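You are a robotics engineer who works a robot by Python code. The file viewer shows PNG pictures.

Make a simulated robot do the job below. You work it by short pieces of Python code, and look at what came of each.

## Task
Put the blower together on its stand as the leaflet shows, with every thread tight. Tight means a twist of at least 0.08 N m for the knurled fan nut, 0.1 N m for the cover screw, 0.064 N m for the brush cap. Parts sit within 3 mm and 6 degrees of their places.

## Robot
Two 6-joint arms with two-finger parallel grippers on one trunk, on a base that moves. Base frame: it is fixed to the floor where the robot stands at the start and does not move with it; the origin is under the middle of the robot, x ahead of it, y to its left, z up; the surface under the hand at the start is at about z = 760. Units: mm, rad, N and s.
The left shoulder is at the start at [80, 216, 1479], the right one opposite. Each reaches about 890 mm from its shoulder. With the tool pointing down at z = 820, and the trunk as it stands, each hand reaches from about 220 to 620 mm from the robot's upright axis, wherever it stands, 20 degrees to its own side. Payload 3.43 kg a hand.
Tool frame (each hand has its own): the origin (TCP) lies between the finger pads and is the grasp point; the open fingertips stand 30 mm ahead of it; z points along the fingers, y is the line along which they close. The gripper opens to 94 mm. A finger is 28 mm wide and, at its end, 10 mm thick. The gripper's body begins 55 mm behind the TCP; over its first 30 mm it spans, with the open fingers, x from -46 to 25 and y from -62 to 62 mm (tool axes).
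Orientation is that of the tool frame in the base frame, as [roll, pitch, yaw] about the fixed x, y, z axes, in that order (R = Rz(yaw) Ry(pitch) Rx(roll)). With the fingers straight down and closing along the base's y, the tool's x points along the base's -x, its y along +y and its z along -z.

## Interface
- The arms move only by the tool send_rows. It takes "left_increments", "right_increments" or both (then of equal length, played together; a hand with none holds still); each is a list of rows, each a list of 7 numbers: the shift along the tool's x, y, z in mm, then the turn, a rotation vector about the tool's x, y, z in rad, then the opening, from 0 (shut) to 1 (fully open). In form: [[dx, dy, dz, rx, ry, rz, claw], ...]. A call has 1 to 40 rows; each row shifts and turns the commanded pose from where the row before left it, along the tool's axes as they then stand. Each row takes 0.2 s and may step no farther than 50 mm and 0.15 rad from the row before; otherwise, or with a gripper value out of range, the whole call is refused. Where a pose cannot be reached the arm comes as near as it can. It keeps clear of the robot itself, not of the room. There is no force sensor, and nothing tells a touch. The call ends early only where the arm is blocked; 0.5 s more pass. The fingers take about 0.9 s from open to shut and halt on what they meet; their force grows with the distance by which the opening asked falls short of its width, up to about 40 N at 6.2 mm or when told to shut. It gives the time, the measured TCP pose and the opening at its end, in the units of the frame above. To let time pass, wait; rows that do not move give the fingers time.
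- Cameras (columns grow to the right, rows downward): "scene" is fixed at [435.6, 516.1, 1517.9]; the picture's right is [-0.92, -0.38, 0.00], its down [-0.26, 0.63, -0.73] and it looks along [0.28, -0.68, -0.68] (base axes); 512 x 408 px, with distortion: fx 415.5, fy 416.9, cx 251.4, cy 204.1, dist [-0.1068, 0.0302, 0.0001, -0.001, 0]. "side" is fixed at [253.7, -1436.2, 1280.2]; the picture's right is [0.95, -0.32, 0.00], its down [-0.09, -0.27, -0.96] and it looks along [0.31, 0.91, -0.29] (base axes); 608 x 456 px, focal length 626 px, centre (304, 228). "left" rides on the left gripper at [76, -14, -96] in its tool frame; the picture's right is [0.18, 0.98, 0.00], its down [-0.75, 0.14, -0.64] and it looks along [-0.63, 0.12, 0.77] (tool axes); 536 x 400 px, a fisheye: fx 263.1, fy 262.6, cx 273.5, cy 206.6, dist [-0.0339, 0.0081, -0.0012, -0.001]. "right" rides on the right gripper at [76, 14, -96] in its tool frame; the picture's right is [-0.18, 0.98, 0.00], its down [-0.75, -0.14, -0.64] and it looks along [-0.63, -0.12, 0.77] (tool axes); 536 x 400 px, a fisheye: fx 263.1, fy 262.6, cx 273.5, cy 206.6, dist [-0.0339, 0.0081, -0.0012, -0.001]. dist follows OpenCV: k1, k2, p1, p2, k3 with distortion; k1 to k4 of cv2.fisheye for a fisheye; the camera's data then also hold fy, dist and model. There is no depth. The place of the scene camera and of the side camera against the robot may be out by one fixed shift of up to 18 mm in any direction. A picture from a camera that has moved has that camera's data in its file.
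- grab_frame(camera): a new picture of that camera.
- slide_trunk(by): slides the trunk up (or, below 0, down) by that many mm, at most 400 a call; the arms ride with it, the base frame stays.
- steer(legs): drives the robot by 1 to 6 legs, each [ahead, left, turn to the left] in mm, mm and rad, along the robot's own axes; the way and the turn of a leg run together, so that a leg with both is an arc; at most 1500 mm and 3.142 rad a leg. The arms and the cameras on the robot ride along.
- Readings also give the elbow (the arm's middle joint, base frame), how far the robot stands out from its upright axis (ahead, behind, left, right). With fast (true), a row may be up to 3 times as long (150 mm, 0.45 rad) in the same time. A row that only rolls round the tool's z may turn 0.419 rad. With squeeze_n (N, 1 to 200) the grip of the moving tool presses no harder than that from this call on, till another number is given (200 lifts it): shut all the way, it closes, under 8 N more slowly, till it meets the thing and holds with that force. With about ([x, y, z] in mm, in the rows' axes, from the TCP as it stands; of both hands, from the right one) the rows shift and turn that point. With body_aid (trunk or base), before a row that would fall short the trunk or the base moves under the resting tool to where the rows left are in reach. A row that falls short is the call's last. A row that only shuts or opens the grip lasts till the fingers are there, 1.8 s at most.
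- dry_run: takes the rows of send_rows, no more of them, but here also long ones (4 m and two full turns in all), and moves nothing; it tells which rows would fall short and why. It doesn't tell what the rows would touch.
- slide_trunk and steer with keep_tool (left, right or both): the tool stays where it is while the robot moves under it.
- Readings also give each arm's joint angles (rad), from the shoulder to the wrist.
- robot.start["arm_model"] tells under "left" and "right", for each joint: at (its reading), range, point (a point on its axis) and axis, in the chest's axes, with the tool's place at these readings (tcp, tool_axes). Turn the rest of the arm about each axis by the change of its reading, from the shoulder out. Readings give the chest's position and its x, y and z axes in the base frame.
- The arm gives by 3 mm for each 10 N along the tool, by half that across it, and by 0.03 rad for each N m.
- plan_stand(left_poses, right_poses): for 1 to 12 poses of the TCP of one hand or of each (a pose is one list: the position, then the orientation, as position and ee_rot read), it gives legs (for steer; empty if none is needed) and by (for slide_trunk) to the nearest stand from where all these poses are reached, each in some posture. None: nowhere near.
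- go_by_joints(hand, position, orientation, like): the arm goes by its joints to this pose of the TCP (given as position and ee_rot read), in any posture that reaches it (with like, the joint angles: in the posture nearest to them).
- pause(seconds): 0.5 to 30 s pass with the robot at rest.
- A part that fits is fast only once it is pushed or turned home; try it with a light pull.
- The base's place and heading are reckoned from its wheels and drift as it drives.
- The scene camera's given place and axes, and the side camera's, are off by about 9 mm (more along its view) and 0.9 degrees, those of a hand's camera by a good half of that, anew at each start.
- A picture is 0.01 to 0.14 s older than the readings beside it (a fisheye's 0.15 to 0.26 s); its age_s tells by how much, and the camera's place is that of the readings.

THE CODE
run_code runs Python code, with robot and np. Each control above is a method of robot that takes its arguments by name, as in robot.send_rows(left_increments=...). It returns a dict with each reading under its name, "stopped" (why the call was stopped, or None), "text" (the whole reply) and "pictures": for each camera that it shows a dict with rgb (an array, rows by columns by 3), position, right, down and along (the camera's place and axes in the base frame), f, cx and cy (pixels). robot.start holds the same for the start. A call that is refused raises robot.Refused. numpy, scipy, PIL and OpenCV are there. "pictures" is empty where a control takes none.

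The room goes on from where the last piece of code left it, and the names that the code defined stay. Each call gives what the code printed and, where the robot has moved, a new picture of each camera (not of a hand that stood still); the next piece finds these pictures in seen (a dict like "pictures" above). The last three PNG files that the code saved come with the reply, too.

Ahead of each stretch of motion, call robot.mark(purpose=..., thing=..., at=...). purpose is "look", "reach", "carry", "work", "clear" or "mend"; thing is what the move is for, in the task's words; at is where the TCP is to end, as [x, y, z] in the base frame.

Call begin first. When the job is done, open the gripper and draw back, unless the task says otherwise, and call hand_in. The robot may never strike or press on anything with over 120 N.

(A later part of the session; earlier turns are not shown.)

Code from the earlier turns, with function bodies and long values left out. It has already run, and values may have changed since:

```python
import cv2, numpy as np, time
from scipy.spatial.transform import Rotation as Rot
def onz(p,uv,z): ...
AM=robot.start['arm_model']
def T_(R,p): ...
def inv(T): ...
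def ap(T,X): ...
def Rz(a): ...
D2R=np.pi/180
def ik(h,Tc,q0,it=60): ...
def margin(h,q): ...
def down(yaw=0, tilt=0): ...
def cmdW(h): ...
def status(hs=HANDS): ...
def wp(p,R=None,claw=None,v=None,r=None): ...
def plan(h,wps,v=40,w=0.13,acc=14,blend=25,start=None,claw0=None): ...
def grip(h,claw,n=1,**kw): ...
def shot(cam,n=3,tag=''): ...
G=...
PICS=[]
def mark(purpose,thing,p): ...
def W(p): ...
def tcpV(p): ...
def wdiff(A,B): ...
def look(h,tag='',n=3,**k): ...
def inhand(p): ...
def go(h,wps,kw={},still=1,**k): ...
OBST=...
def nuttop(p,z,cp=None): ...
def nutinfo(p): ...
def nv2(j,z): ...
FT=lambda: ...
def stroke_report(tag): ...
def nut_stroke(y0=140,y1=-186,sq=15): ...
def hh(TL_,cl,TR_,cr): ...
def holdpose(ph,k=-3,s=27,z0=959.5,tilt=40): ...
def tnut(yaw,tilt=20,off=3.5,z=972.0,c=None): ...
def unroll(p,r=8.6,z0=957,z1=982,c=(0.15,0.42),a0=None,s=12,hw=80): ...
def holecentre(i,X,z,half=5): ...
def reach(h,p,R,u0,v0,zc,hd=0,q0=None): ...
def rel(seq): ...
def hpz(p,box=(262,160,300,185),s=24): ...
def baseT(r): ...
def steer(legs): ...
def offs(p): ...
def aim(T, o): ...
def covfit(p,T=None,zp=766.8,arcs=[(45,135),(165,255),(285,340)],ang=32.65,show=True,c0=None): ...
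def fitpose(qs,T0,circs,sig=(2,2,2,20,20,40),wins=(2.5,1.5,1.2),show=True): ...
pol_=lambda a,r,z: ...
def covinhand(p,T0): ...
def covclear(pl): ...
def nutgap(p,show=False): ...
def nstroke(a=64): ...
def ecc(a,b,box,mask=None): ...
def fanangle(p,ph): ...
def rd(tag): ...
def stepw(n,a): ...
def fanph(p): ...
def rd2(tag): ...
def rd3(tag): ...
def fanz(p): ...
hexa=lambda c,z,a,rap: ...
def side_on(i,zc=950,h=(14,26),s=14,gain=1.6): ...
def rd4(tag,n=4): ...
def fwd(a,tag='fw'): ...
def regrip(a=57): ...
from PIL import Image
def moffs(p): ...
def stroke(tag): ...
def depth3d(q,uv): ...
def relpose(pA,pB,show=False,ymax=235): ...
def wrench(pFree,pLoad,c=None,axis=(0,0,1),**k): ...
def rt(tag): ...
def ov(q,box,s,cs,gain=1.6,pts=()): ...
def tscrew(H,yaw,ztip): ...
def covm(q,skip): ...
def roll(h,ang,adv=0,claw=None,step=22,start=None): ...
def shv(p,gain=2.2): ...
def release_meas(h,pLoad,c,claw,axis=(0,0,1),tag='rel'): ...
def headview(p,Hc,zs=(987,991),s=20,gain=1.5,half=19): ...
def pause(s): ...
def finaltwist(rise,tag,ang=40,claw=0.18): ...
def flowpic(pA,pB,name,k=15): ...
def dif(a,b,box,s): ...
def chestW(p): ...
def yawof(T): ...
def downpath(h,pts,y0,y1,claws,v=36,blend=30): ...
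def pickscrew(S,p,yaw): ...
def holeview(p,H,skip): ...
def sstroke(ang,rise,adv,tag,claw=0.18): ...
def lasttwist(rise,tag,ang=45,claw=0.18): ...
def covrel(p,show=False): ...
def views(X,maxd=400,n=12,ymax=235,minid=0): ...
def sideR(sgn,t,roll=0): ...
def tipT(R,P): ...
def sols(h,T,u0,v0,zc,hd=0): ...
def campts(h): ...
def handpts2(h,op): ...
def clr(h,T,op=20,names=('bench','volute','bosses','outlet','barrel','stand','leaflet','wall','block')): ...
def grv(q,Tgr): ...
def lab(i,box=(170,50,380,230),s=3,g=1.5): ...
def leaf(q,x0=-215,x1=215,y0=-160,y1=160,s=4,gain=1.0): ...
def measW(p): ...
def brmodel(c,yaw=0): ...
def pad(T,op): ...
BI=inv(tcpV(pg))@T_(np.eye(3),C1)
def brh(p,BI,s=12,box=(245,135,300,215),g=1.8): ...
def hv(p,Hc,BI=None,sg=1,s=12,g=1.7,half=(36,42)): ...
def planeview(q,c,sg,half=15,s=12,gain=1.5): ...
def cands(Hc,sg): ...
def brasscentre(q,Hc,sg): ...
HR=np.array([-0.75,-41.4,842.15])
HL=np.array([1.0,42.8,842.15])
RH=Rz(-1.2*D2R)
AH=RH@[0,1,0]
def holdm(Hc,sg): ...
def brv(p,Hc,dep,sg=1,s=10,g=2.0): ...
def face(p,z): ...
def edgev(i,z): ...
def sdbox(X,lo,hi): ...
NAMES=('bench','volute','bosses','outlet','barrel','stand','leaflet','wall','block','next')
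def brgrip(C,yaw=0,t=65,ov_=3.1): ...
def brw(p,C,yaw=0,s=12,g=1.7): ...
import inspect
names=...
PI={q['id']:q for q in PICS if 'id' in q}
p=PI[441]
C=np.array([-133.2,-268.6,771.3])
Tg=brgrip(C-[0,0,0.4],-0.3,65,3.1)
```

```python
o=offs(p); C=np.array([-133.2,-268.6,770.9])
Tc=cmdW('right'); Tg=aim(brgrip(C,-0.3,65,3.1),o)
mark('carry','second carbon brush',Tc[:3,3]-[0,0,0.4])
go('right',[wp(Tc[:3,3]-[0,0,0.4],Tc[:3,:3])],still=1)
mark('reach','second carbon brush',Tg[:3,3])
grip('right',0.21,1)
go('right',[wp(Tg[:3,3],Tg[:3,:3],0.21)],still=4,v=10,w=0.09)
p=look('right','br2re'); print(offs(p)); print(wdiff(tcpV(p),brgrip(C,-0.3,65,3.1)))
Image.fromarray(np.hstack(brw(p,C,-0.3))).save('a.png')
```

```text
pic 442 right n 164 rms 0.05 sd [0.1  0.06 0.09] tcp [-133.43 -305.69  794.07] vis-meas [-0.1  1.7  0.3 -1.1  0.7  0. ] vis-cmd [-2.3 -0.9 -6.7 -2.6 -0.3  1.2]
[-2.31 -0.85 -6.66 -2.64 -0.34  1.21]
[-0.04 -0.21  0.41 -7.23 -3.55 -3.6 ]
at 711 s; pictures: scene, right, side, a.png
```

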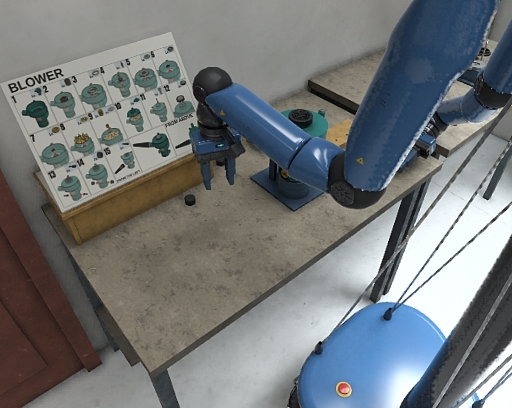

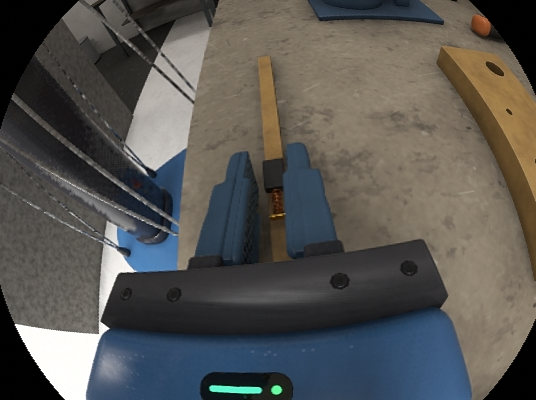

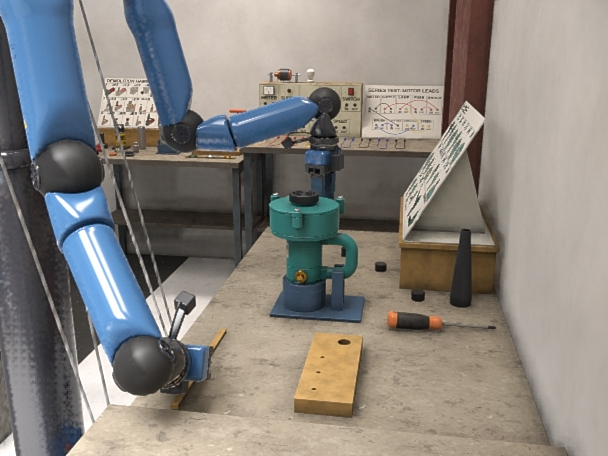

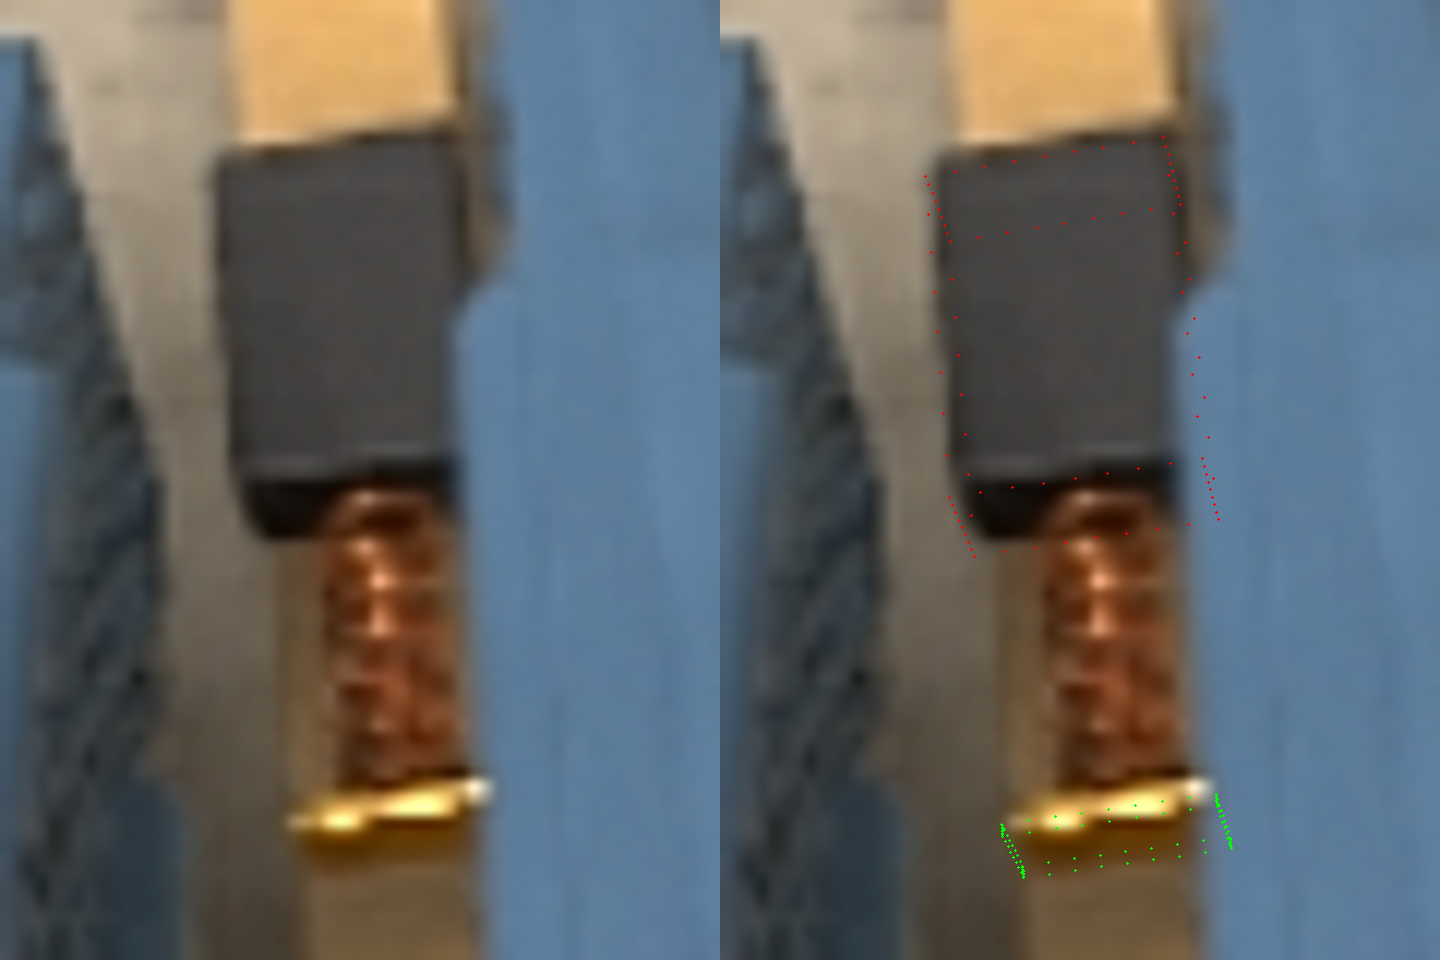

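```python
C=np.array([-133.2,-268.2,770.9]); o=offs(p); Tg=aim(brgrip(C,-0.3,65,3.1),o)
go('right',[wp(Tg[:3,3],Tg[:3,:3],0.21)],still=1,v=10)
grip('right',0,1); grip('right',0,3)
pg=look('right','br2g2'); print(G['r']['right_opening'] if 'right_opening' in G['r'] else [k for k in G['r'] if 'right' in k]); print(offs(pg)); print(wdiff(tcpV(pg),brgrip(C,-0.3,65,3.1)))
Image.fromarray(np.hstack(brw(pg,C,-0.3))).save('a.png')
status()
BI_1=BI.copy()
print(BI_1.round(3)); print((inv(tcpV(pg))@T_(Rz(-0.3*D2R),C)).round(3))
```

```text
pic 443 right n 167 rms 0.06 sd [0.1  0.06 0.09] tcp [-132.84 -304.83  792.92] vis-meas [-0.5  0.8 -0.   0.7  1.4  1.6] vis-cmd [-1.8 -0.6 -7.4 -4.1  2.1  5.2]
['right_position', 'right_ee_rot', 'right_grip_width', 'right_joint angles', 'right_elbow', "right joints allow a turn about the tool's z of"]
[-1.76 -0.61 -7.4  -4.12  2.06  5.24]
[ 0.55  0.24 -0.74 -1.48  2.4   4.02]
left cmd [ 10.03 239.96 940.  ] meas-cmd [0.34 3.23 3.25] rot(mrad,W) [ 7.8  0.6 -1.8] grip 42.0 q [0.178, 0.096, 0.0, 1.777, -0.007, -1.873, -0.529]
right cmd [-131.09 -304.22  800.32] meas-cmd [-1.29 -1.42 -7.38] rot(mrad,W) [-4.8  0.6  3.6] grip 11.9 q [0.775, 0.168, 0.0, 0.784, 0.735, -1.845, 0.648]
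t 713.2 chest [-450.22  -41.12 1445.48]
[[-0.01  0.42  0.91 -4.21]
 [ 1.   -0.    0.01  0.25]
 [ 0.    0.91 -0.42 42.85]
 [ 0.    0.    0.    1.  ]]
[[ 0.    0.42  0.91 -4.42]
 [ 1.    0.   -0.   -0.35]
 [-0.01  0.91 -0.42 42.51]
 [ 0.    0.    0.    1.  ]]
at 713 s; pictures: scene, right, side, a.png
```

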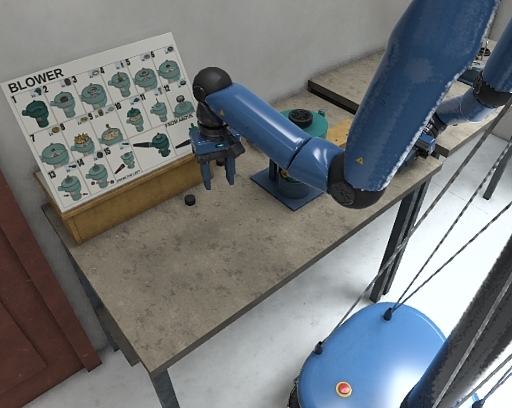

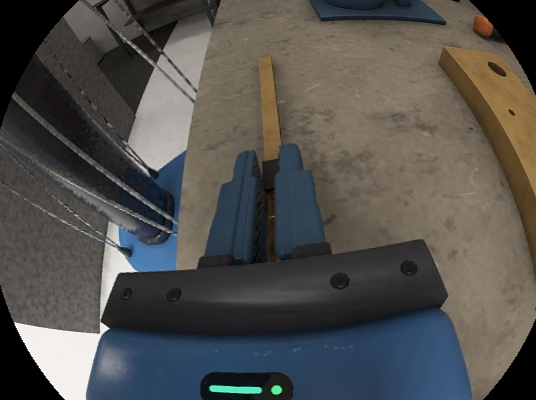

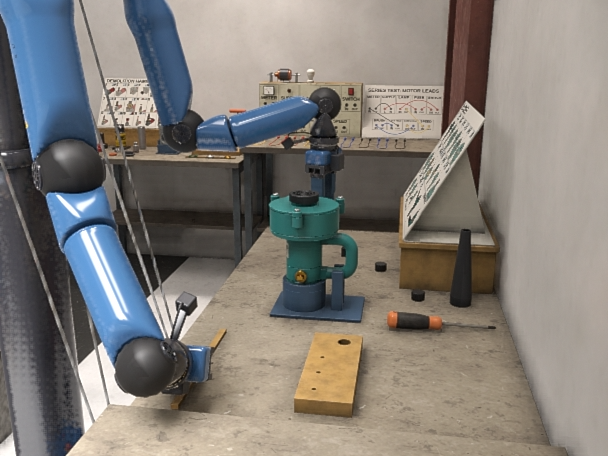

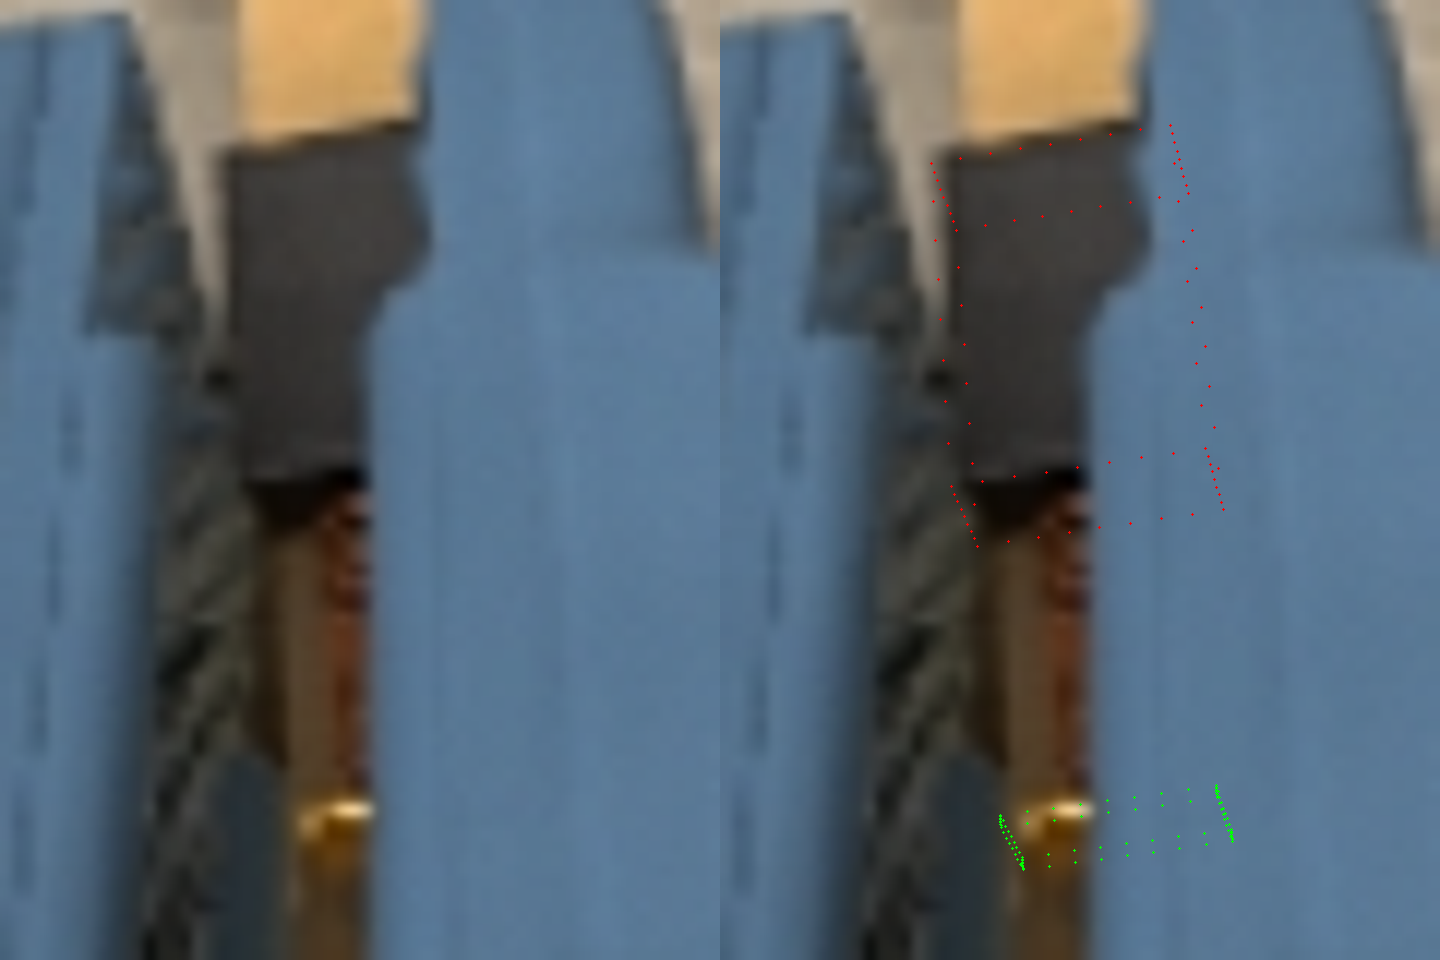

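```python
BI=inv(tcpV(pg))@T_(Rz(-0.3*D2R),C); BI[1,3]=0.25
print({k:v for k,v in G['r'].items() if k not in('pictures','text')})
def TL_(dep,dz=0): return T_(RH@Rz(np.pi),HL-AH*dep+np.array([0,0,dz]))@inv(BI)
print(TL_(-14).round(2)); print(clr('right',TL_(9.6),19,NAMES))
for u0 in (-450,-400,-500):
  for v0 in (100,160,200,240,280,320):
    out=[]
    for dep in (-40,10):
        T=TL_(dep); out.append(reach('right',T[:3,3],T[:3,:3],u0,v0,1446,0,q0=[-0.5,0.3,0,1.0,-1.0,-1.8,-1.05]))
    print(u0,v0,out)
sc=shot('scene'); sd=shot('side')
q=W(sc); Image.fromarray(sc['rgb']).resize((1536,1224),Image.BICUBIC).save('a.png')
```

```text
{'stopped': None, 'time_s': 713.2, 'left_position': [757.7, -106.0, 943.1], 'left_ee_rot': [3.134, -0.004, 2.309], 'left_grip_width': 42.0, 'left_joint angles': [0.178, 0.096, 0.0, 1.777, -0.007, -1.873, -0.529], 'left_elbow': [454.9, -13.2, 1091.9], 'right_position': [376.9, -526.1, 792.5], 'right_ee_rot': [-3.138, -1.133, 1.083], 'right_grip_width': 11.9, 'right_joint angles': [0.775, 0.168, 0.0, 0.784, 0.735, -1.845, 0.648], 'right_elbow': [219.5, -465.2, 1096.8], "right joints allow a turn about the tool's z of": [2.269, -3.665], 'trunk travel left (down, up)': [-778.0, 62.0], 'robot x, y, heading': [217.9, -143.9, -0.487], 'stands out': [509.0, 409.0, 382.0, 506.0], 'chest position': [217.9, -145.0, 1445.4], 'chest axes': [[0.8853, -0.4651, -0.0005], [0.4651, 0.8853, 0.0], [0.0005, -0.0002, 1.0]]}
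[[ -0.01  -1.    -0.01   2.11]
 [ -0.42   0.02  -0.91  93.42]
 [  0.91  -0.    -0.42 864.18]
 [  0.     0.     0.     1.  ]]
{'outlet': 10.1, 'barrel': 3.5, 'stand': 16.4}
-450 100 [(np.float64(67.7), 0.04, 5, array([-0.84,  0.66,  0.  ,  0.4 , -0.64, -1.97, -0.63])), (np.float64(40.2), 0.1, 5, array([-0.78,  0.63,  0.  ,  0.4 , -0.7 , -1.91, -0.67]))]
-450 160 [(np.float64(35.6), 0.11, 5, array([-0.77,  0.62,  0.  ,  0.4 , -0.71, -1.9 , -0.68])), (np.float64(11.5), 0.17, 5, array([-0.69,  0.59,  0.  ,  0.4 , -0.78, -1.83, -0.71]))]
-450 200 [(np.float64(16.5), 0.16, 5, array([-0.71,  0.6 ,  0.  ,  0.4 , -0.77, -1.85, -0.71])), (np.float64(0.0), 0.2, 5, array([-0.63,  0.52,  0.  ,  0.5 , -0.84, -1.81, -0.77]))]
-450 240 [(np.float64(0.0), 0.23, 5, array([-0.64,  0.59,  0.  ,  0.37, -0.82, -1.78, -0.72])), (np.float64(0.0), 0.19, 5, array([-0.55,  0.39,  0.  ,  0.72, -0.91, -1.82, -0.89]))]
-450 280 [(np.float64(0.0), 0.19, 5, array([-0.57,  0.42,  0.  ,  0.67, -0.89, -1.82, -0.87])), (np.float64(0.0), 0.22, 5, array([-0.47,  0.3 ,  0.  ,  0.86, -0.96, -1.79, -0.98]))]
-450 320 [(np.float64(0.0), 0.21, 5, array([-0.49,  0.33,  0.  ,  0.82, -0.95, -1.8 , -0.96])), (np.float64(0.0), 0.27, 5, array([-0.38,  0.24,  0.  ,  0.95, -1.01, -1.74, -1.05]))]
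-400 100 [(np.float64(43.7), 0.02, 5, array([-0.91,  0.63,  0.  ,  0.41, -0.6 , -1.99, -0.57])), (np.float64(15.1), 0.07, 5, array([-0.85,  0.58,  0.  ,  0.43, -0.66, -1.94, -0.62]))]
-400 160 [(np.float64(10.4), 0.08, 5, array([-0.84,  0.57,  0.  ,  0.44, -0.68, -1.93, -0.63])), (np.float64(0.0), 0.07, 5, array([-0.76,  0.44,  0.  ,  0.64, -0.76, -1.94, -0.74]))]
-400 200 [(np.float64(0.0), 0.08, 5, array([-0.78,  0.48,  0.  ,  0.56, -0.74, -1.92, -0.7 ])), (np.float64(0.0), 0.06, 5, array([-0.69,  0.31,  0.  ,  0.84, -0.83, -1.95, -0.84]))]
-400 240 [(np.float64(0.0), 0.06, 5, array([-0.71,  0.34,  0.  ,  0.8 , -0.82, -1.95, -0.82])), (np.float64(0.0), 0.08, 5, array([-0.62,  0.22,  0.  ,  0.98, -0.89, -1.92, -0.93]))]
-400 280 [(np.float64(0.0), 0.08, 5, array([-0.64,  0.25,  0.  ,  0.94, -0.88, -1.93, -0.91])), (np.float64(0.0), 0.13, 5, array([-0.53,  0.15,  0.  ,  1.08, -0.95, -1.87, -1.  ]))]
-400 320 [(np.float64(0.0), 0.12, 5, array([-0.55,  0.17,  0.  ,  1.05, -0.93, -1.89, -0.98])), (np.float64(0.0), 0.2, 5, array([-0.43,  0.09,  0.  ,  1.15, -1.  , -1.81, -1.07]))]
-500 100 [(np.float64(94.0), 0.05, 5, array([-0.78,  0.69,  0.  ,  0.4 , -0.67, -1.96, -0.68])), (np.float64(67.2), 0.11, 5, array([-0.72,  0.66,  0.  ,  0.4 , -0.73, -1.9 , -0.72]))]
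-500 160 [(np.float64(62.8), 0.12, 5, array([-0.7 ,  0.66,  0.  ,  0.4 , -0.74, -1.88, -0.73])), (np.float64(39.2), 0.19, 5, array([-0.63,  0.63,  0.  ,  0.4 , -0.81, -1.82, -0.77]))]
-500 200 [(np.float64(44.2), 0.17, 5, array([-0.65,  0.64,  0.  ,  0.4 , -0.79, -1.83, -0.76])), (np.float64(23.0), 0.24, 5, array([-0.57,  0.61,  0.  ,  0.4 , -0.86, -1.76, -0.79]))]
-500 240 [(np.float64(27.5), 0.23, 5, array([-0.58,  0.61,  0.  ,  0.4 , -0.85, -1.78, -0.79])), (np.float64(9.0), 0.3, 5, array([-0.5 ,  0.59,  0.  ,  0.4 , -0.91, -1.71, -0.82]))]
-500 280 [(np.float64(12.9), 0.29, 5, array([-0.51,  0.59,  0.  ,  0.4 , -0.9 , -1.72, -0.81])), (np.float64(0.0), 0.35, 5, array([-0.42,  0.55,  0.  ,  0.44, -0.97, -1.66, -0.86]))]
-500 320 [(np.float64(0.0), 0.28, 3, array([-0.44,  0.61,  0.  ,  0.31, -0.95, -1.63, -0.8 ])), (np.float64(0.0), 0.36, 5, array([-0.34,  0.44,  0.  ,  0.63, -1.02, -1.65, -0.97]))]
at 713 s; pictures: a.png
```

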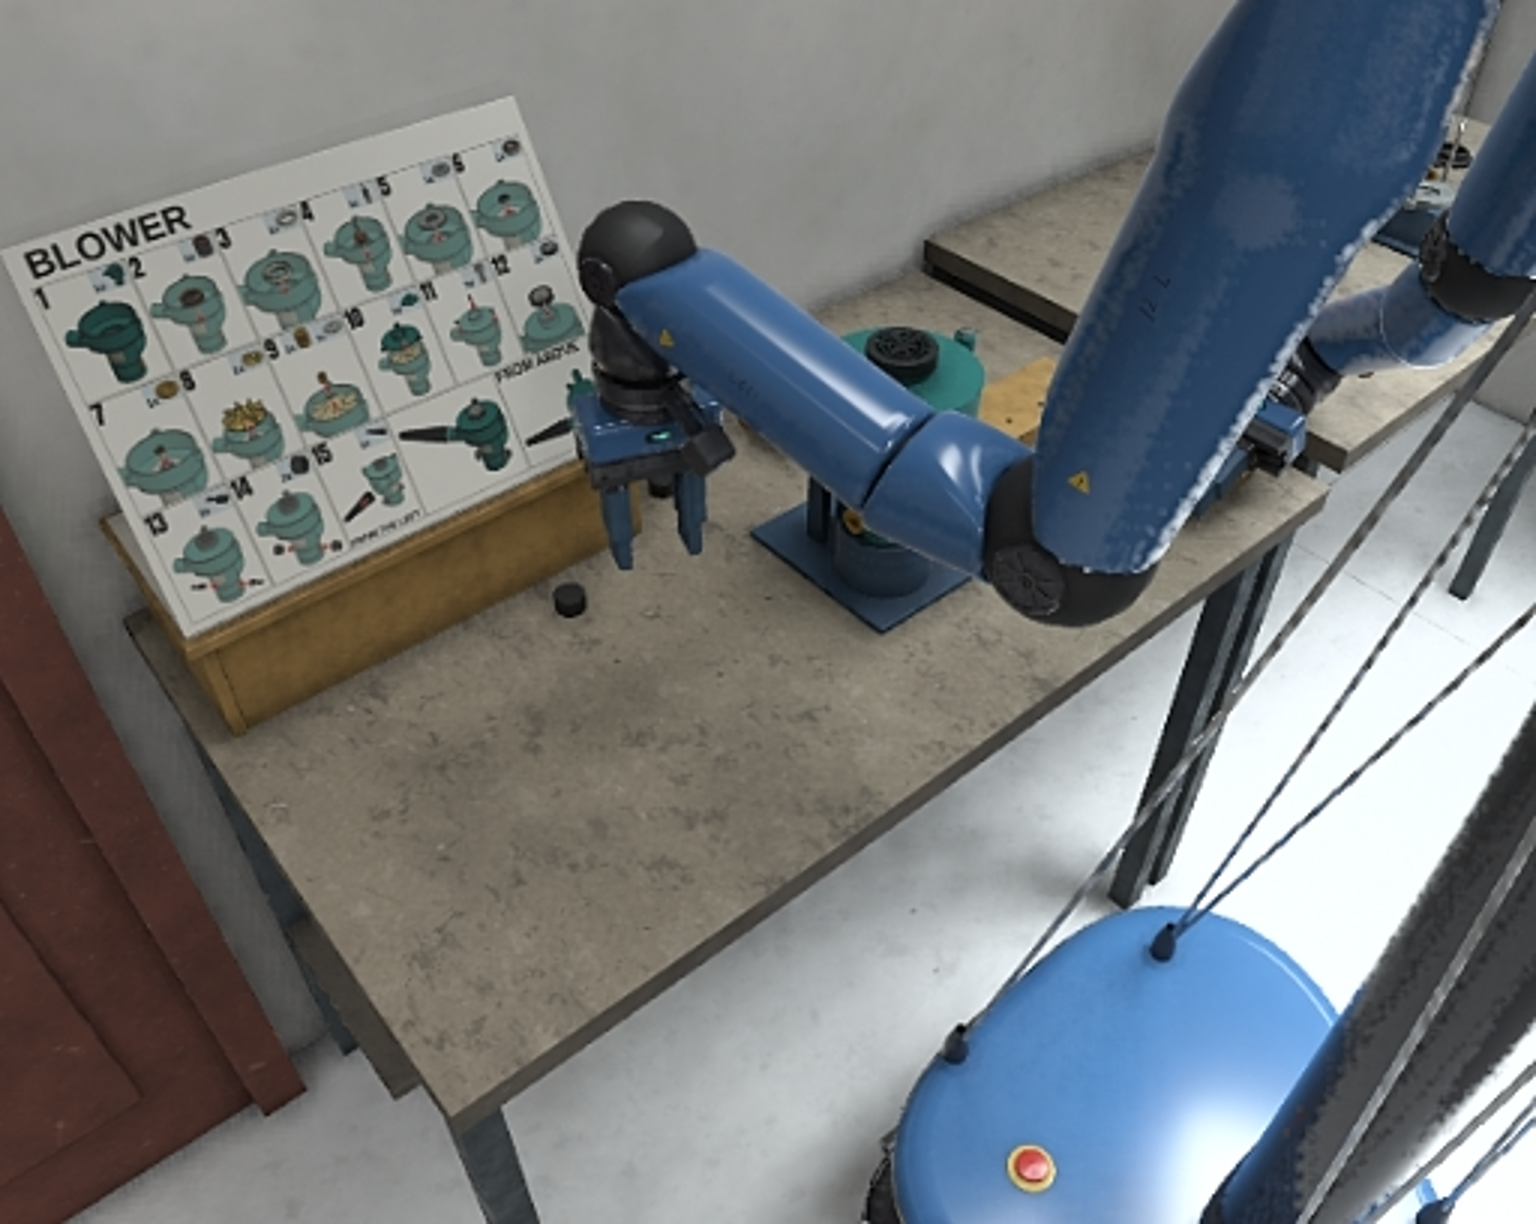

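```python
q=W(sc); print(q['position'])
def px(x,y): return np.array([(x+0.5)/3-0.5,(y+0.5)/3-0.5])
def oz(x,y,z):
    return np.array(onz(q,px(x,y),z)).ravel().round()
print('corner',oz(455,1115,760)); print('corner back',oz(125,620,760)); print('right corner',oz(1325,487,760))
for z in (730,700): print('leg top',z,oz(458,1135,z),oz(503,1108,z))
print('right leg foot',oz(1112,897,0),oz(1135,905,0))
for z in (250,300,350):
    print('base',z,[tuple(oz(x,y,z)[:2]) for x,y in [(893,1140),(920,1085),(1050,955),(1150,907),(1250,925),(1335,1010),(1163,950),(957,1055)]])
for z in (60,120): print('wheel',z,oz(862,1200,z),oz(875,1170,z))
```

```text
[-582.55  652.37 1508.02]
corner [-194.  568.  760.]
corner back [399. 562. 760.]
right corner [-200. -442.  760.]
leg top 730 [-191.  570.  730.] [-194.  538.  730.]
leg top 700 [-176.  567.  700.] [-179.  533.  700.]
right leg foot [-134. -412.    0.] [-166. -426.    0.]
base 250 [(np.float64(-247.0), np.float64(178.0)), (np.float64(-223.0), np.float64(113.0)), (np.float64(-211.0), np.float64(-116.0)), (np.float64(-249.0), np.float64(-259.0)), (np.float64(-345.0), np.float64(-329.0)), (np.float64(-477.0), np.float64(-305.0)), (np.float64(-295.0), np.float64(-221.0)), (np.float64(-225.0), np.float64(58.0))]
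base 300 [(np.float64(-261.0), np.float64(197.0)), (np.float64(-237.0), np.float64(134.0)), (np.float64(-226.0), np.float64(-86.0)), (np.float64(-262.0), np.float64(-222.0)), (np.float64(-355.0), np.float64(-290.0)), (np.float64(-481.0), np.float64(-267.0)), (np.float64(-307.0), np.float64(-187.0)), (np.float64(-239.0), np.float64(81.0))]
base 350 [(np.float64(-274.0), np.float64(216.0)), (np.float64(-252.0), np.float64(156.0)), (np.float64(-240.0), np.float64(-55.0)), (np.float64(-275.0), np.float64(-186.0)), (np.float64(-364.0), np.float64(-251.0)), (np.float64(-486.0), np.float64(-229.0)), (np.float64(-318.0), np.float64(-152.0)), (np.float64(-254.0), np.float64(105.0))]
wheel 60 [-225.  184.   60.] [-209.  148.   60.]
wheel 120 [-239.  204.  120.] [-224.  169.  120.]
at 713 s; pictures: none, as the robot has not moved
```

```python
qL=[-0.5,0.3,0,1.0,-1.0,-1.8,-1.05]
for hd in (0,):
 for zc in (1446,1400,1360,1320):
  for u0,v0 in ((-450,220),(-450,260),(-480,260),(-500,280)):
    out=[]
    for dep in (-40,10,38):
        T=TL_(dep); e=reach('right',T[:3,3],T[:3,:3],u0,v0,zc,hd,q0=qL); out.append((float(e[0]),e[1],e[2],float(e[3][3])))
    print(hd,zc,u0,v0,out)
print(AM['left'] if isinstance(AM,dict) and 'left' in AM else AM)
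```

```text
0 1446 -450 220 [(9.4, 0.22, 5, 0.31), (0.0, 0.18, 5, 0.63), (0.0, 0.19, 5, 0.76)]
0 1446 -450 260 [(0.0, 0.19, 5, 0.56), (0.0, 0.2, 5, 0.8), (0.0, 0.22, 5, 0.88)]
0 1446 -480 260 [(8.3, 0.25, 5, 0.4), (0.0, 0.27, 5, 0.57), (0.0, 0.28, 5, 0.69)]
0 1446 -500 280 [(12.9, 0.29, 5, 0.4), (0.0, 0.35, 5, 0.44), (0.0, 0.35, 5, 0.59)]
0 1400 -450 220 [(0.0, 0.02, 5, 0.77), (0.0, 0.04, 5, 0.97), (0.0, 0.07, 5, 1.05)]
0 1400 -450 260 [(0.0, 0.04, 5, 0.93), (0.0, 0.08, 5, 1.08), (0.0, 0.12, 5, 1.14)]
0 1400 -480 260 [(0.0, 0.1, 5, 0.76), (0.0, 0.13, 5, 0.94), (0.0, 0.17, 5, 1.01)]
0 1400 -500 280 [(0.0, 0.16, 5, 0.7), (0.0, 0.19, 5, 0.88), (0.0, 0.22, 5, 0.95)]
0 1360 -450 220 [(0.0, -0.09, 5, 1.01), (0.0, -0.05, 5, 1.17), (0.0, -0.01, 5, 1.24)]
0 1360 -450 260 [(0.0, -0.05, 5, 1.13), (0.0, 0.0, 5, 1.26), (0.0, 0.05, 5, 1.32)]
0 1360 -480 260 [(0.0, -0.0, 5, 1.0), (0.0, 0.05, 5, 1.14), (0.0, 0.09, 5, 1.2)]
0 1360 -500 280 [(0.0, 0.05, 5, 0.96), (0.0, 0.11, 5, 1.09), (0.0, 0.15, 5, 1.15)]
0 1320 -450 220 [(0.0, -0.17, 5, 1.18), (0.0, -0.12, 5, 1.32), (0.0, -0.08, 5, 1.39)]
0 1320 -450 260 [(0.0, -0.13, 5, 1.29), (0.0, -0.06, 5, 1.41), (0.0, -0.01, 5, 1.46)]
0 1320 -480 260 [(0.0, -0.08, 5, 1.18), (0.0, -0.02, 5, 1.3), (0.0, 0.03, 5, 1.35)]
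0 1320 -500 280 [(0.0, -0.02, 5, 1.14), (0.0, 0.04, 5, 1.26), (0.0, 0.08, 5, 1.31)]
{'at': [-0.38764, 0.85312, 0.0, 1.14127, -0.00035, -1.99421, 0.38781], 'range': [[-1.8675, 1.8675], [-1.15192, 2.16421], [0.0, 0.0], [0.03491, 2.56563], [-2.86234, 2.86234], [-2.00713, 2.00713], [-3.00197, 3.00197]], 'point': [[79.6, 215.8, 102.1], [79.6, 215.8, 0.2], [155.5, 184.8, -71.3], [355.0, 103.3, -210.2], [454.8, 62.6, -202.1], [637.1, -11.8, -113.3], [637.1, -11.8, -183.3]], 'axis': [[-0.0002, 0.0001, 1.0], [-0.378, -0.9258, 0.0], [0.0, 0.0, 0.0], [-0.378, -0.9258, 0.0], [-0.8439, 0.3446, -0.4113], [-0.3779, -0.9259, -0.0003], [-0.0005, -0.0002, 1.0]], 'slides': [False, False, False, False, False, False, False], 'tcp': [637.2, -11.8, -318.3], 'tool_axes': [[-1.0, -0.0003, -0.0005], [-0.0003, 1.0, 0.0002], [0.0005, 0.0002, -1.0]]}
at 713 s; pictures: none, as the robot has not moved
```

```python
CA=np.array([229,80,760.]); CB=np.array([145,244,760.])
def track(h,Ts,u0,v0,zc,q0,hd=0):
    out=[];q=np.array(q0,float)
    Cc=inv(T_(Rz(hd*D2R),[u0,v0,zc]))
    for T in Ts:
        q,e=ik(h,Cc@T,q,it=150); m=margin(h,q); out.append((round(e,1),round(float(m[0]),2),m[1],q.round(2)))
    return out
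for u0,v0 in ((-450,260),(-450,130),(-400,130)):
  for zc in (1400,1350,1310,1270):
    print('---',u0,v0,zc)
    print(' capA R',reach('right',CA+[0,0,36],down(0),u0,v0,zc))
    print(' capB L',reach('left',CB+[0,0,36],down(0),u0,v0,zc))
    for h,sg,Hc in (('right',1,HR),('left',-1,HL)):
        for dv in (30,70):
            S=sols(h,T_(sideR(sg,90,0),Hc-sg*AH*dv),u0,v0,zc)
            print(' ',h,dv,[(s[0],s[1],s[2].tolist()) for s in S])
```

```text
--- -450 260 1400
 capA R (np.float64(38.5), 0.07, 3, array([-0.06,  0.93,  0.  ,  0.11,  0.  , -1.03,  0.06]))
 capB L (np.float64(8.8), 0.36, 3, array([-0.42,  0.77,  0.  ,  0.4 ,  0.  , -1.16,  0.42]))
  right 30 []
  right 70 []
  left 30 []
  left 70 []
--- -450 260 1350
 capA R (np.float64(14.7), 0.17, 3, array([-0.06,  0.95,  0.  ,  0.2 ,  0.  , -1.15,  0.06]))
 capB L (np.float64(0.0), 0.62, 5, array([-0.42,  0.69,  0.  ,  0.7 ,  0.  , -1.39,  0.42]))
  right 30 []
  right 70 []
  left 30 [(0.72, 3, [-0.49, 0.34, 0.0, 0.75, -1.33, 1.14, -2.1]), (0.72, 3, [-0.49, 0.34, 0.0, 0.75, 1.81, -1.14, 1.04])]
  left 70 [(0.8, 5, [-0.4, 0.27, 0.0, 0.86, -1.39, 1.21, -2.04]), (0.8, 5, [-0.4, 0.27, 0.0, 0.86, 1.75, -1.21, 1.1])]
--- -450 260 1310
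 capA R (np.float64(0.0), 0.5, 3, array([-0.06,  0.84,  0.  ,  0.54,  0.  , -1.38,  0.06]))
 capB L (np.float64(0.0), 0.45, 5, array([-0.42,  0.65,  0.  ,  0.91,  0.  , -1.55,  0.42]))
  right 30 []
  right 70 []
  left 30 [(0.9, 5, [-0.49, 0.26, 0.0, 1.02, -1.42, 1.1, -1.9]), (0.9, 5, [-0.49, 0.26, 0.0, 1.02, 1.72, -1.1, 1.24])]
  left 70 [(0.82, 5, [-0.4, 0.2, 0.0, 1.1, -1.46, 1.19, -1.86]), (0.82, 5, [-0.4, 0.2, 0.0, 1.1, 1.68, -1.19, 1.28])]
--- -450 260 1270
 capA R (np.float64(0.0), 0.45, 5, array([-0.06,  0.79,  0.  ,  0.77,  0.  , -1.56,  0.06]))
 capB L (np.float64(0.0), 0.32, 5, array([-0.42,  0.64,  0.  ,  1.05,  0.  , -1.69,  0.42]))
  right 30 []
  right 70 []
  left 30 [(0.92, 5, [-0.49, 0.21, 0.0, 1.22, -1.5, 1.09, -1.73]), (0.92, 5, [-0.49, 0.21, 0.0, 1.22, 1.65, -1.09, 1.41])]
  left 70 [(0.83, 5, [-0.4, 0.16, 0.0, 1.29, -1.52, 1.17, -1.71]), (0.83, 5, [-0.4, 0.16, 0.0, 1.29, 1.62, -1.17, 1.44])]
--- -450 130 1400
 capA R (np.float64(55.6), 0.07, 3, array([-0.27,  0.95,  0.  ,  0.1 ,  0.  , -1.04,  0.27]))
 capB L (np.float64(0.0), 0.68, 5, array([-0.19,  0.57,  0.  ,  0.75,  0.  , -1.32,  0.19]))
  right 30 []
  right 70 []
  left 30 [(0.53, 3, [-0.18, 0.33, 0.0, 0.56, -1.46, 1.43, -2.26]), (0.53, 3, [-0.18, 0.33, 0.0, 0.56, 1.68, -1.43, 0.89])]
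  left 70 [(0.5, 5, [-0.07, 0.31, 0.0, 0.6, -1.52, 1.51, -2.23]), (0.5, 5, [-0.07, 0.31, 0.0, 0.6, 1.62, -1.51, 0.91])]
--- -450 130 1350
 capA R (np.float64(31.9), 0.16, 3, array([-0.27,  0.97,  0.  ,  0.19,  0.  , -1.14,  0.27]))
 capB L (np.float64(0.0), 0.48, 5, array([-0.19,  0.51,  0.  ,  1.01,  0.  , -1.53,  0.19]))
  right 30 [(0.01, 5, [0.48, 0.32, 0.0, 0.79, -1.8, 1.99, -2.08]), (0.01, 5, [0.48, 0.32, 0.0, 0.79, 1.34, -1.99, 1.06])]
  right 70 [(-0.04, 5, [0.56, 0.41, 0.0, 0.64, -1.87, 2.05, -2.17]), (-0.04, 5, [0.56, 0.41, 0.0, 0.64, 1.27, -2.05, 0.98])]
  left 30 [(0.6, 5, [-0.18, 0.18, 0.0, 0.99, -1.5, 1.4, -1.98]), (0.6, 5, [-0.18, 0.18, 0.0, 0.99, 1.64, -1.4, 1.16])]
  left 70 [(0.51, 5, [-0.07, 0.16, 0.0, 1.01, -1.54, 1.5, -1.97]), (0.51, 5, [-0.07, 0.16, 0.0, 1.01, 1.6, -1.5, 1.17])]
--- -450 130 1310
 capA R (np.float64(12.7), 0.3, 3, array([-0.27,  0.95,  0.  ,  0.34,  0.  , -1.28,  0.27]))
 capB L (np.float64(0.0), 0.35, 5, array([-0.19,  0.5 ,  0.  ,  1.16,  0.  , -1.66,  0.19]))
  right 30 [(-0.02, 5, [0.48, 0.24, 0.0, 1.05, -1.71, 2.03, -1.89]), (-0.02, 5, [0.48, 0.24, 0.0, 1.05, 1.43, -2.03, 1.25])]
  right 70 []
  left 30 [(0.61, 5, [-0.18, 0.12, 0.0, 1.21, -1.53, 1.4, -1.82]), (0.61, 5, [-0.18, 0.12, 0.0, 1.21, 1.61, -1.4, 1.32])]
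  left 70 [(0.51, 5, [-0.07, 0.1, 0.0, 1.23, -1.55, 1.5, -1.81]), (0.51, 5, [-0.07, 0.1, 0.0, 1.23, 1.59, -1.5, 1.33])]
--- -450 130 1270
 capA R (np.float64(0.0), 0.46, 3, array([-0.27,  0.93,  0.  ,  0.49,  0.  , -1.42,  0.27]))
 capB L (np.float64(0.0), 0.22, 5, array([-0.19,  0.5 ,  0.  ,  1.28,  0.  , -1.78,  0.19]))
  right 30 [(-0.04, 5, [0.48, 0.19, 0.0, 1.24, -1.64, 2.04, -1.72]), (-0.04, 5, [0.48, 0.19, 0.0, 1.24, 1.5, -2.04, 1.42])]
  right 70 []
  left 30 [(0.62, 5, [-0.18, 0.08, 0.0, 1.39, -1.55, 1.39, -1.68]), (0.62, 5, [-0.18, 0.08, 0.0, 1.39, 1.59, -1.39, 1.47])]
  left 70 [(0.51, 5, [-0.07, 0.07, 0.0, 1.4, -1.56, 1.5, -1.67]), (0.51, 5, [-0.07, 0.07, 0.0, 1.4, 1.58, -1.5, 1.47])]
--- -400 130 1400
 capA R (np.float64(17.9), 0.09, 3, array([-0.29,  0.9 ,  0.  ,  0.13,  0.  , -1.03,  0.29]))
 capB L (np.float64(0.0), 0.56, 5, array([-0.22,  0.37,  0.  ,  1.08,  0.  , -1.45,  0.22]))
  right 30 [(0.02, 5, [0.54, 0.3, 0.0, 0.61, -1.92, 1.99, -2.3]), (0.02, 5, [0.54, 0.3, 0.0, 0.62, 1.22, -1.99, 0.84])]
  right 70 [(0.0, 5, [0.63, 0.45, 0.0, 0.34, -2.04, 2.0, -2.45]), (0.0, 5, [0.63, 0.45, 0.0, 0.35, 1.1, -2.0, 0.69])]
  left 30 [(0.61, 5, [-0.21, 0.13, 0.0, 0.87, -1.46, 1.4, -2.15]), (0.61, 5, [-0.21, 0.13, 0.0, 0.87, 1.68, -1.4, 0.99])]
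  left 70 [(0.51, 5, [-0.09, 0.11, 0.0, 0.9, -1.52, 1.5, -2.14]), (0.51, 5, [-0.09, 0.11, 0.0, 0.9, 1.62, -1.5, 1.0])]
--- -400 130 1350
 capA R (np.float64(0.0), 0.56, 3, array([-0.29,  0.74,  0.  ,  0.6 ,  0.  , -1.34,  0.29]))
 capB L (np.float64(0.0), 0.38, 5, array([-0.22,  0.34,  0.  ,  1.28,  0.  , -1.62,  0.22]))
  right 30 []
  right 70 []
  left 30 [(0.63, 5, [-0.21, 0.02, 0.0, 1.19, -1.5, 1.38, -1.94]), (0.63, 5, [-0.21, 0.02, 0.0, 1.19, 1.64, -1.38, 1.2])]
  left 70 [(0.52, 5, [-0.09, 0.01, 0.0, 1.21, -1.54, 1.49, -1.93]), (0.52, 5, [-0.09, 0.01, 0.0, 1.21, 1.6, -1.49, 1.21])]
--- -400 130 1310
 capA R (np.float64(0.0), 0.48, 5, array([-0.29,  0.69,  0.  ,  0.84,  0.  , -1.52,  0.29]))
 capB L (np.float64(0.0), 0.26, 5, array([-0.22,  0.34,  0.  ,  1.4 ,  0.  , -1.75,  0.22]))
  right 30 []
  right 70 []
  left 30 [(0.64, 5, [-0.21, -0.03, 0.0, 1.38, -1.53, 1.37, -1.79]), (0.64, 5, [-0.21, -0.03, 0.0, 1.38, 1.62, -1.37, 1.35])]
  left 70 [(0.52, 5, [-0.09, -0.04, 0.0, 1.4, -1.55, 1.49, -1.79]), (0.52, 5, [-0.09, -0.04, 0.0, 1.4, 1.59, -1.49, 1.35])]
--- -400 130 1270
 capA R (np.float64(0.0), 0.35, 5, array([-0.29,  0.67,  0.  ,  0.99,  0.  , -1.66,  0.29]))
 capB L (np.float64(0.0), 0.14, 5, array([-0.22,  0.36,  0.  ,  1.51,  0.  , -1.87,  0.22]))
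  right 30 []
  right 70 []
  left 30 [(0.64, 5, [-0.21, -0.06, 0.0, 1.54, -1.55, 1.36, -1.66]), (0.64, 5, [-0.21, -0.06, 0.0, 1.54, 1.59, -1.36, 1.48])]
  left 70 [(0.52, 5, [-0.09, -0.07, 0.0, 1.56, -1.56, 1.48, -1.66]), (0.52, 5, [-0.09, -0.07, 0.0, 1.56, 1.58, -1.48, 1.49])]
at 713 s; pictures: none, as the robot has not moved
```

```python
import linecache
def src(name,code):
    linecache.cache[name]=(len(code),None,code.splitlines(True),name); exec(compile(code,name,'exec'),globals())
src('libA','''
def armpts(h,q):
    A=AM[h]; M=np.eye(4); out=[]
    for i in range(7):
        p=np.array(A['point'][i]); a=np.array(A['axis'][i]); out.append(ap(M,p))
        if np.linalg.norm(a)>0.5:
            R=Rot.from_rotvec(a/np.linalg.norm(a)*(q[i]-A['at'][i])).as_matrix(); M=M@T_(R,p-R@p)
    out.append(ap(M,np.array(A['tcp']))); return np.array(out)
def armclr(h,q,Cc,names=None):
    P=ap(Cc,armpts(h,q)); segs=[(P[1],P[3],65),(P[3],P[4],55),(P[4],P[5],50),(P[5],P[6],48)]; out={}
    for n in (names or OBST):
        d=min(OBST[n](a+np.linspace(0,1,12)[:,None]*(b-a)).min()-r for a,b,r in segs)
        if d<60: out[n]=round(float(d))
    return out
def simpath(h,Ts,Cc,q0,op=20,step=1,names=None):
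    q=np.array(q0,float); prev=None
    for i,T in enumerate(Ts):
        q,e=ik(h,inv(Cc)@T,q,it=150); m=margin(h,q); dq=0 if prev is None else np.abs(q-prev).max(); prev=q.copy()
        if i%step==0 or i==len(Ts)-1: print(i,T[:3,3].round(),'e %.1f m %.2f j%d dq %.2f'%(e,m[0],m[1],dq),q.round(2),clr(h,T,op,names or tuple(OBST)),armclr(h,q,Cc))
    return q
def chestnow(): return chestW({'r':G['r'],'stand':G['stand']})
def qnow(h): return G['r'][h+'_joint angles']
''')
print(ap(chestnow(),armpts('right',qnow('right'))).round())
Tc=cmdW('right')
P1=Tc[:3,3]+[0,0,35]
Tmid=T_(Rz(-70*D2R)@sideR(1,22),[-190,-235,900])
pl=plan('right',[wp(P1,Tc[:3,:3]),wp(Tmid[:3,3],Tmid[:3,:3])])
print(type(pl),len(pl),type(pl[0]),pl[0])
```

```text
[[-371. -257. 1548.]
 [-371. -257. 1446.]
 [-358. -270. 1339.]
 [-302. -325. 1095.]
 [-258. -368. 1006.]
 [-133. -492.  881.]
 [-132. -428.  851.]
 [-132. -306.  793.]]
<class 'list'> 15 <class 'tuple'> (array([[   0.  ,    1.  ,    0.01, -131.09],
       [   0.42,   -0.01,    0.91, -304.22],
       [   0.91,   -0.  ,   -0.42,  807.58],
       [   0.  ,    0.  ,    0.  ,    1.  ]]), np.float64(0.0))
at 713 s; pictures: none, as the robot has not moved
```

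```python
Cc0=chestnow(); Tc=cmdW('right'); P1=Tc[:3,3]+[0,0,35]
Rm=Rz(-80*D2R)@sideR(1,20)
w1=[wp(P1,Tc[:3,:3]),wp([-195,-190,900],Rm)]
pl=plan('right',w1); q=simpath('right',[a for a,b in pl],Cc0,qnow('right'),12,2)
Cc1=T_(np.eye(3),[0,305,0])@Cc0; Ts=T_(np.eye(3),[0,305,0])@pl[-1][0]
Tp=TL_(-14)
w2=[wp([-110,185,890],Rz(-135*D2R)@sideR(1,35)),wp(TL_(-45)[:3,3]+[0,0,7],Tp[:3,:3]),wp(Tp[:3,3]+[0,0,7],Tp[:3,:3])]
pl2=plan('right',w2,start=Ts); q=simpath('right',[a for a,b in pl2],Cc1,q,12,2)
print(simpath('right',[TL_(d) for d in (0,9.6,20,27)],Cc1,q,19))
```

```text
0 [-131. -304.  808.] e 0.0 m 0.11 j5 dq 0.00 [ 0.77  0.12  0.    0.9   0.76 -1.9   0.71] {'bench': 22.4} {'bench': 56, 'next': 23}
2 [-135. -298.  839.] e 0.0 m 0.05 j5 dq 0.16 [ 0.78 -0.01  0.    1.2   0.81 -1.96  0.89] {} {'next': 60}
4 [-145. -279.  850.] e 0.0 m 0.16 j5 dq 0.14 [ 0.79 -0.19  0.    1.5   0.83 -1.85  1.14] {} {}
6 [-156. -261.  860.] e 0.0 m 0.32 j5 dq 0.12 [ 0.75 -0.36  0.    1.73  0.8  -1.69  1.38] {} {}
8 [-166. -242.  871.] e 0.0 m 0.53 j5 dq 0.15 [ 0.64 -0.52  0.    1.93  0.72 -1.48  1.65] {} {}
10 [-176. -223.  881.] e 0.0 m 0.49 j3 dq 0.25 [ 0.36 -0.64  0.    2.07  0.55 -1.21  2.1 ] {} {}
12 [-187. -205.  892.] e 0.0 m 0.14 j6 dq 0.42 [-0.11 -0.7   0.    2.17  0.18 -1.06  2.86] {} {}
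14 [-194. -192.  899.] e 0.0 m -0.40 j6 dq 0.19 [-0.44 -0.68  0.    2.21 -0.08 -1.18  3.4 ] {} {}
15 [-195. -190.  900.] e 0.0 m -0.46 j6 dq 0.06 [-0.48 -0.67  0.    2.21 -0.11 -1.21  3.46] {} {}
0 [-193.  117.  900.] e 0.0 m -0.51 j6 dq 0.00 [-0.5  -0.66  0.    2.21 -0.13 -1.21  3.51] {} {}
2 [-178.  129.  898.] e 0.0 m -0.85 j6 dq 0.20 [-0.65 -0.6   0.    2.17 -0.27 -1.27  3.85] {} {}
4 [-156.  147.  895.] e 0.0 m -1.22 j6 dq 0.17 [-0.79 -0.49  0.    2.08 -0.43 -1.39  4.22] {} {}
6 [-135.  165.  893.] e 0.0 m -1.51 j6 dq 0.13 [-0.87 -0.36  0.    1.97 -0.53 -1.53  4.51] {} {}
8 [-113.  182.  890.] e 0.0 m -1.74 j6 dq 0.11 [-0.89 -0.22  0.    1.83 -0.6  -1.65  4.74] {} {}
10 [-84. 171. 886.] e 0.0 m -1.88 j6 dq 0.10 [-0.84 -0.09  0.    1.64 -0.71 -1.74  4.88] {} {}
12 [-54. 155. 881.] e 0.0 m -2.01 j6 dq 0.13 [-0.77  0.05  0.    1.4  -0.8  -1.81  5.01] {} {}
14 [-24. 139. 876.] e 0.0 m -2.19 j6 dq 0.17 [-0.69  0.23  0.    1.09 -0.86 -1.86  5.19] {} {}
16 [  2. 119. 871.] e 0.0 m -2.41 j6 dq 0.19 [-0.6   0.43  0.    0.68 -0.88 -1.85  5.41] {} {}
18 [  2.  93. 871.] e 0.0 m -2.36 j6 dq 0.03 [-0.55  0.37  0.    0.77 -0.92 -1.84  5.36] {'outlet': 22.5} {'outlet': 55}
0 [  2.  79. 864.] e 0.0 m -2.36 j6 dq 0.00 [-0.53  0.36  0.    0.77 -0.93 -1.81  5.36] {'outlet': 12.2, 'barrel': 12.9, 'stand': 22.2} {'outlet': 43}
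1 [  2.  70. 864.] e 0.0 m -2.34 j6 dq 0.03 [-0.51  0.34  0.    0.81 -0.94 -1.81  5.34] {'outlet': 10.1, 'barrel': 3.5, 'stand': 16.4} {'outlet': 34}
2 [  1.  59. 864.] e 0.0 m -2.31 j6 dq 0.03 [-0.49  0.32  0.    0.84 -0.95 -1.8   5.32] {'outlet': 8.3, 'barrel': -6.4, 'stand': 14.7} {'outlet': 25}
3 [  1.  52. 864.] e 0.0 m -2.30 j6 dq 0.02 [-0.47  0.3   0.    0.86 -0.96 -1.79  5.3 ] {'outlet': 7.5, 'barrel': -12.9, 'stand': 12.1} {'volute': 58, 'outlet': 20}
[-0.47  0.3   0.    0.86 -0.96 -1.79  5.3 ]
at 713 s; pictures: none, as the robot has not moved
```

```python
Rm=down(-10)
w1=[wp(P1,Tc[:3,:3]),wp([-170,-200,860],Rm)]
pl=plan('right',w1); q=simpath('right',[a for a,b in pl],Cc0,qnow('right'),12,2)
Cc1=T_(np.eye(3),[0,305,0])@Cc0; Ts=T_(np.eye(3),[0,305,0])@pl[-1][0]
print([clr('right',T_(np.eye(3),[0,d,0])@pl[-1][0],12,NAMES) for d in (100,150,200,250,300)])
w2=[wp([-90,185,875],Rz(140*D2R)@sideR(1,28)),wp(TL_(-45)[:3,3]+[0,0,7],Tp[:3,:3]),wp(Tp[:3,3]+[0,0,7],Tp[:3,:3])]
pl2=plan('right',w2,start=Ts); q=simpath('right',[a for a,b in pl2],Cc1,q,12,2)
```

```text
0 [-131. -304.  807.] e 0.0 m 0.11 j5 dq 0.00 [ 0.77  0.13  0.    0.89  0.76 -1.89  0.7 ] {'bench': 22.0} {'bench': 56, 'next': 23}
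2 [-133. -300.  836.] e 0.0 m 0.02 j5 dq 0.11 [ 0.74  0.04  0.    1.14  0.77 -1.98  0.77] {} {'next': 57}
4 [-138. -285.  840.] e 0.0 m 0.03 j5 dq 0.09 [ 0.64 -0.03  0.    1.32  0.67 -1.98  0.67] {} {}
6 [-144. -270.  843.] e 0.0 m 0.06 j5 dq 0.08 [ 0.53 -0.1   0.    1.48  0.58 -1.95  0.58] {} {}
8 [-149. -256.  847.] e 0.0 m 0.11 j5 dq 0.07 [ 0.4  -0.17  0.    1.63  0.48 -1.9   0.51] {} {}
10 [-155. -241.  850.] e 0.0 m 0.18 j5 dq 0.08 [ 0.26 -0.24  0.    1.76  0.37 -1.83  0.45] {} {}
12 [-160. -226.  854.] e 0.0 m 0.27 j5 dq 0.09 [ 0.09 -0.31  0.    1.87  0.25 -1.74  0.42] {} {}
14 [-166. -211.  857.] e 0.0 m 0.36 j5 dq 0.10 [-0.11 -0.37  0.    1.95  0.12 -1.65  0.42] {} {}
16 [-169. -201.  860.] e 0.0 m 0.42 j5 dq 0.06 [-0.26 -0.4   0.    1.98  0.02 -1.59  0.45] {} {}
17 [-170. -200.  860.] e 0.0 m 0.42 j5 dq 0.02 [-0.28 -0.41  0.    1.99  0.   -1.58  0.45] {} {}
[{}, {}, {}, {}, {}]
0 [-168.  107.  860.] e 0.0 m 0.41 j5 dq 0.00 [-0.28 -0.39  0.    1.98 -0.   -1.6   0.44] {} {}
2 [-156.  119.  863.] e 0.0 m 0.30 j5 dq 0.07 [-0.33 -0.31  0.    1.92 -0.01 -1.71  0.32] {} {'outlet': 43}
4 [-138.  137.  866.] e 0.0 m 0.17 j5 dq 0.09 [-0.39 -0.18  0.    1.82 -0.03 -1.84  0.15] {'outlet': 7.2} {'outlet': 24}
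6 [-121.  154.  869.] e 0.0 m 0.07 j5 dq 0.09 [-0.45 -0.06  0.    1.7  -0.07 -1.94 -0.03] {'outlet': 1.1} {'outlet': 26}
8 [-103.  172.  873.] e 0.0 m 0.00 j5 dq 0.10 [-0.51  0.05  0.    1.56 -0.12 -2.01 -0.22] {'outlet': 8.7} {'outlet': 47}
10 [-83. 180. 875.] e 0.0 m -0.04 j5 dq 0.10 [-0.56  0.16  0.    1.39 -0.22 -2.04 -0.41] {} {}
12 [-58. 164. 874.] e 0.0 m -0.03 j5 dq 0.10 [-0.58  0.25  0.    1.2  -0.42 -2.04 -0.58] {} {}
14 [-33. 148. 873.] e 0.0 m 0.03 j5 dq 0.11 [-0.6   0.34  0.    0.99 -0.61 -1.98 -0.73] {} {}
16 [ -7. 131. 872.] e 0.0 m 0.12 j5 dq 0.13 [-0.61  0.42  0.    0.74 -0.8  -1.89 -0.82] {} {}
18 [  2. 101. 871.] e 0.0 m 0.16 j5 dq 0.08 [-0.57  0.39  0.    0.75 -0.91 -1.85 -0.91] {} {}
19 [  2.  93. 871.] e 0.0 m 0.16 j5 dq 0.03 [-0.55  0.37  0.    0.77 -0.92 -1.84 -0.92] {'outlet': 22.5} {'outlet': 55}
at 713 s; pictures: none, as the robot has not moved
```

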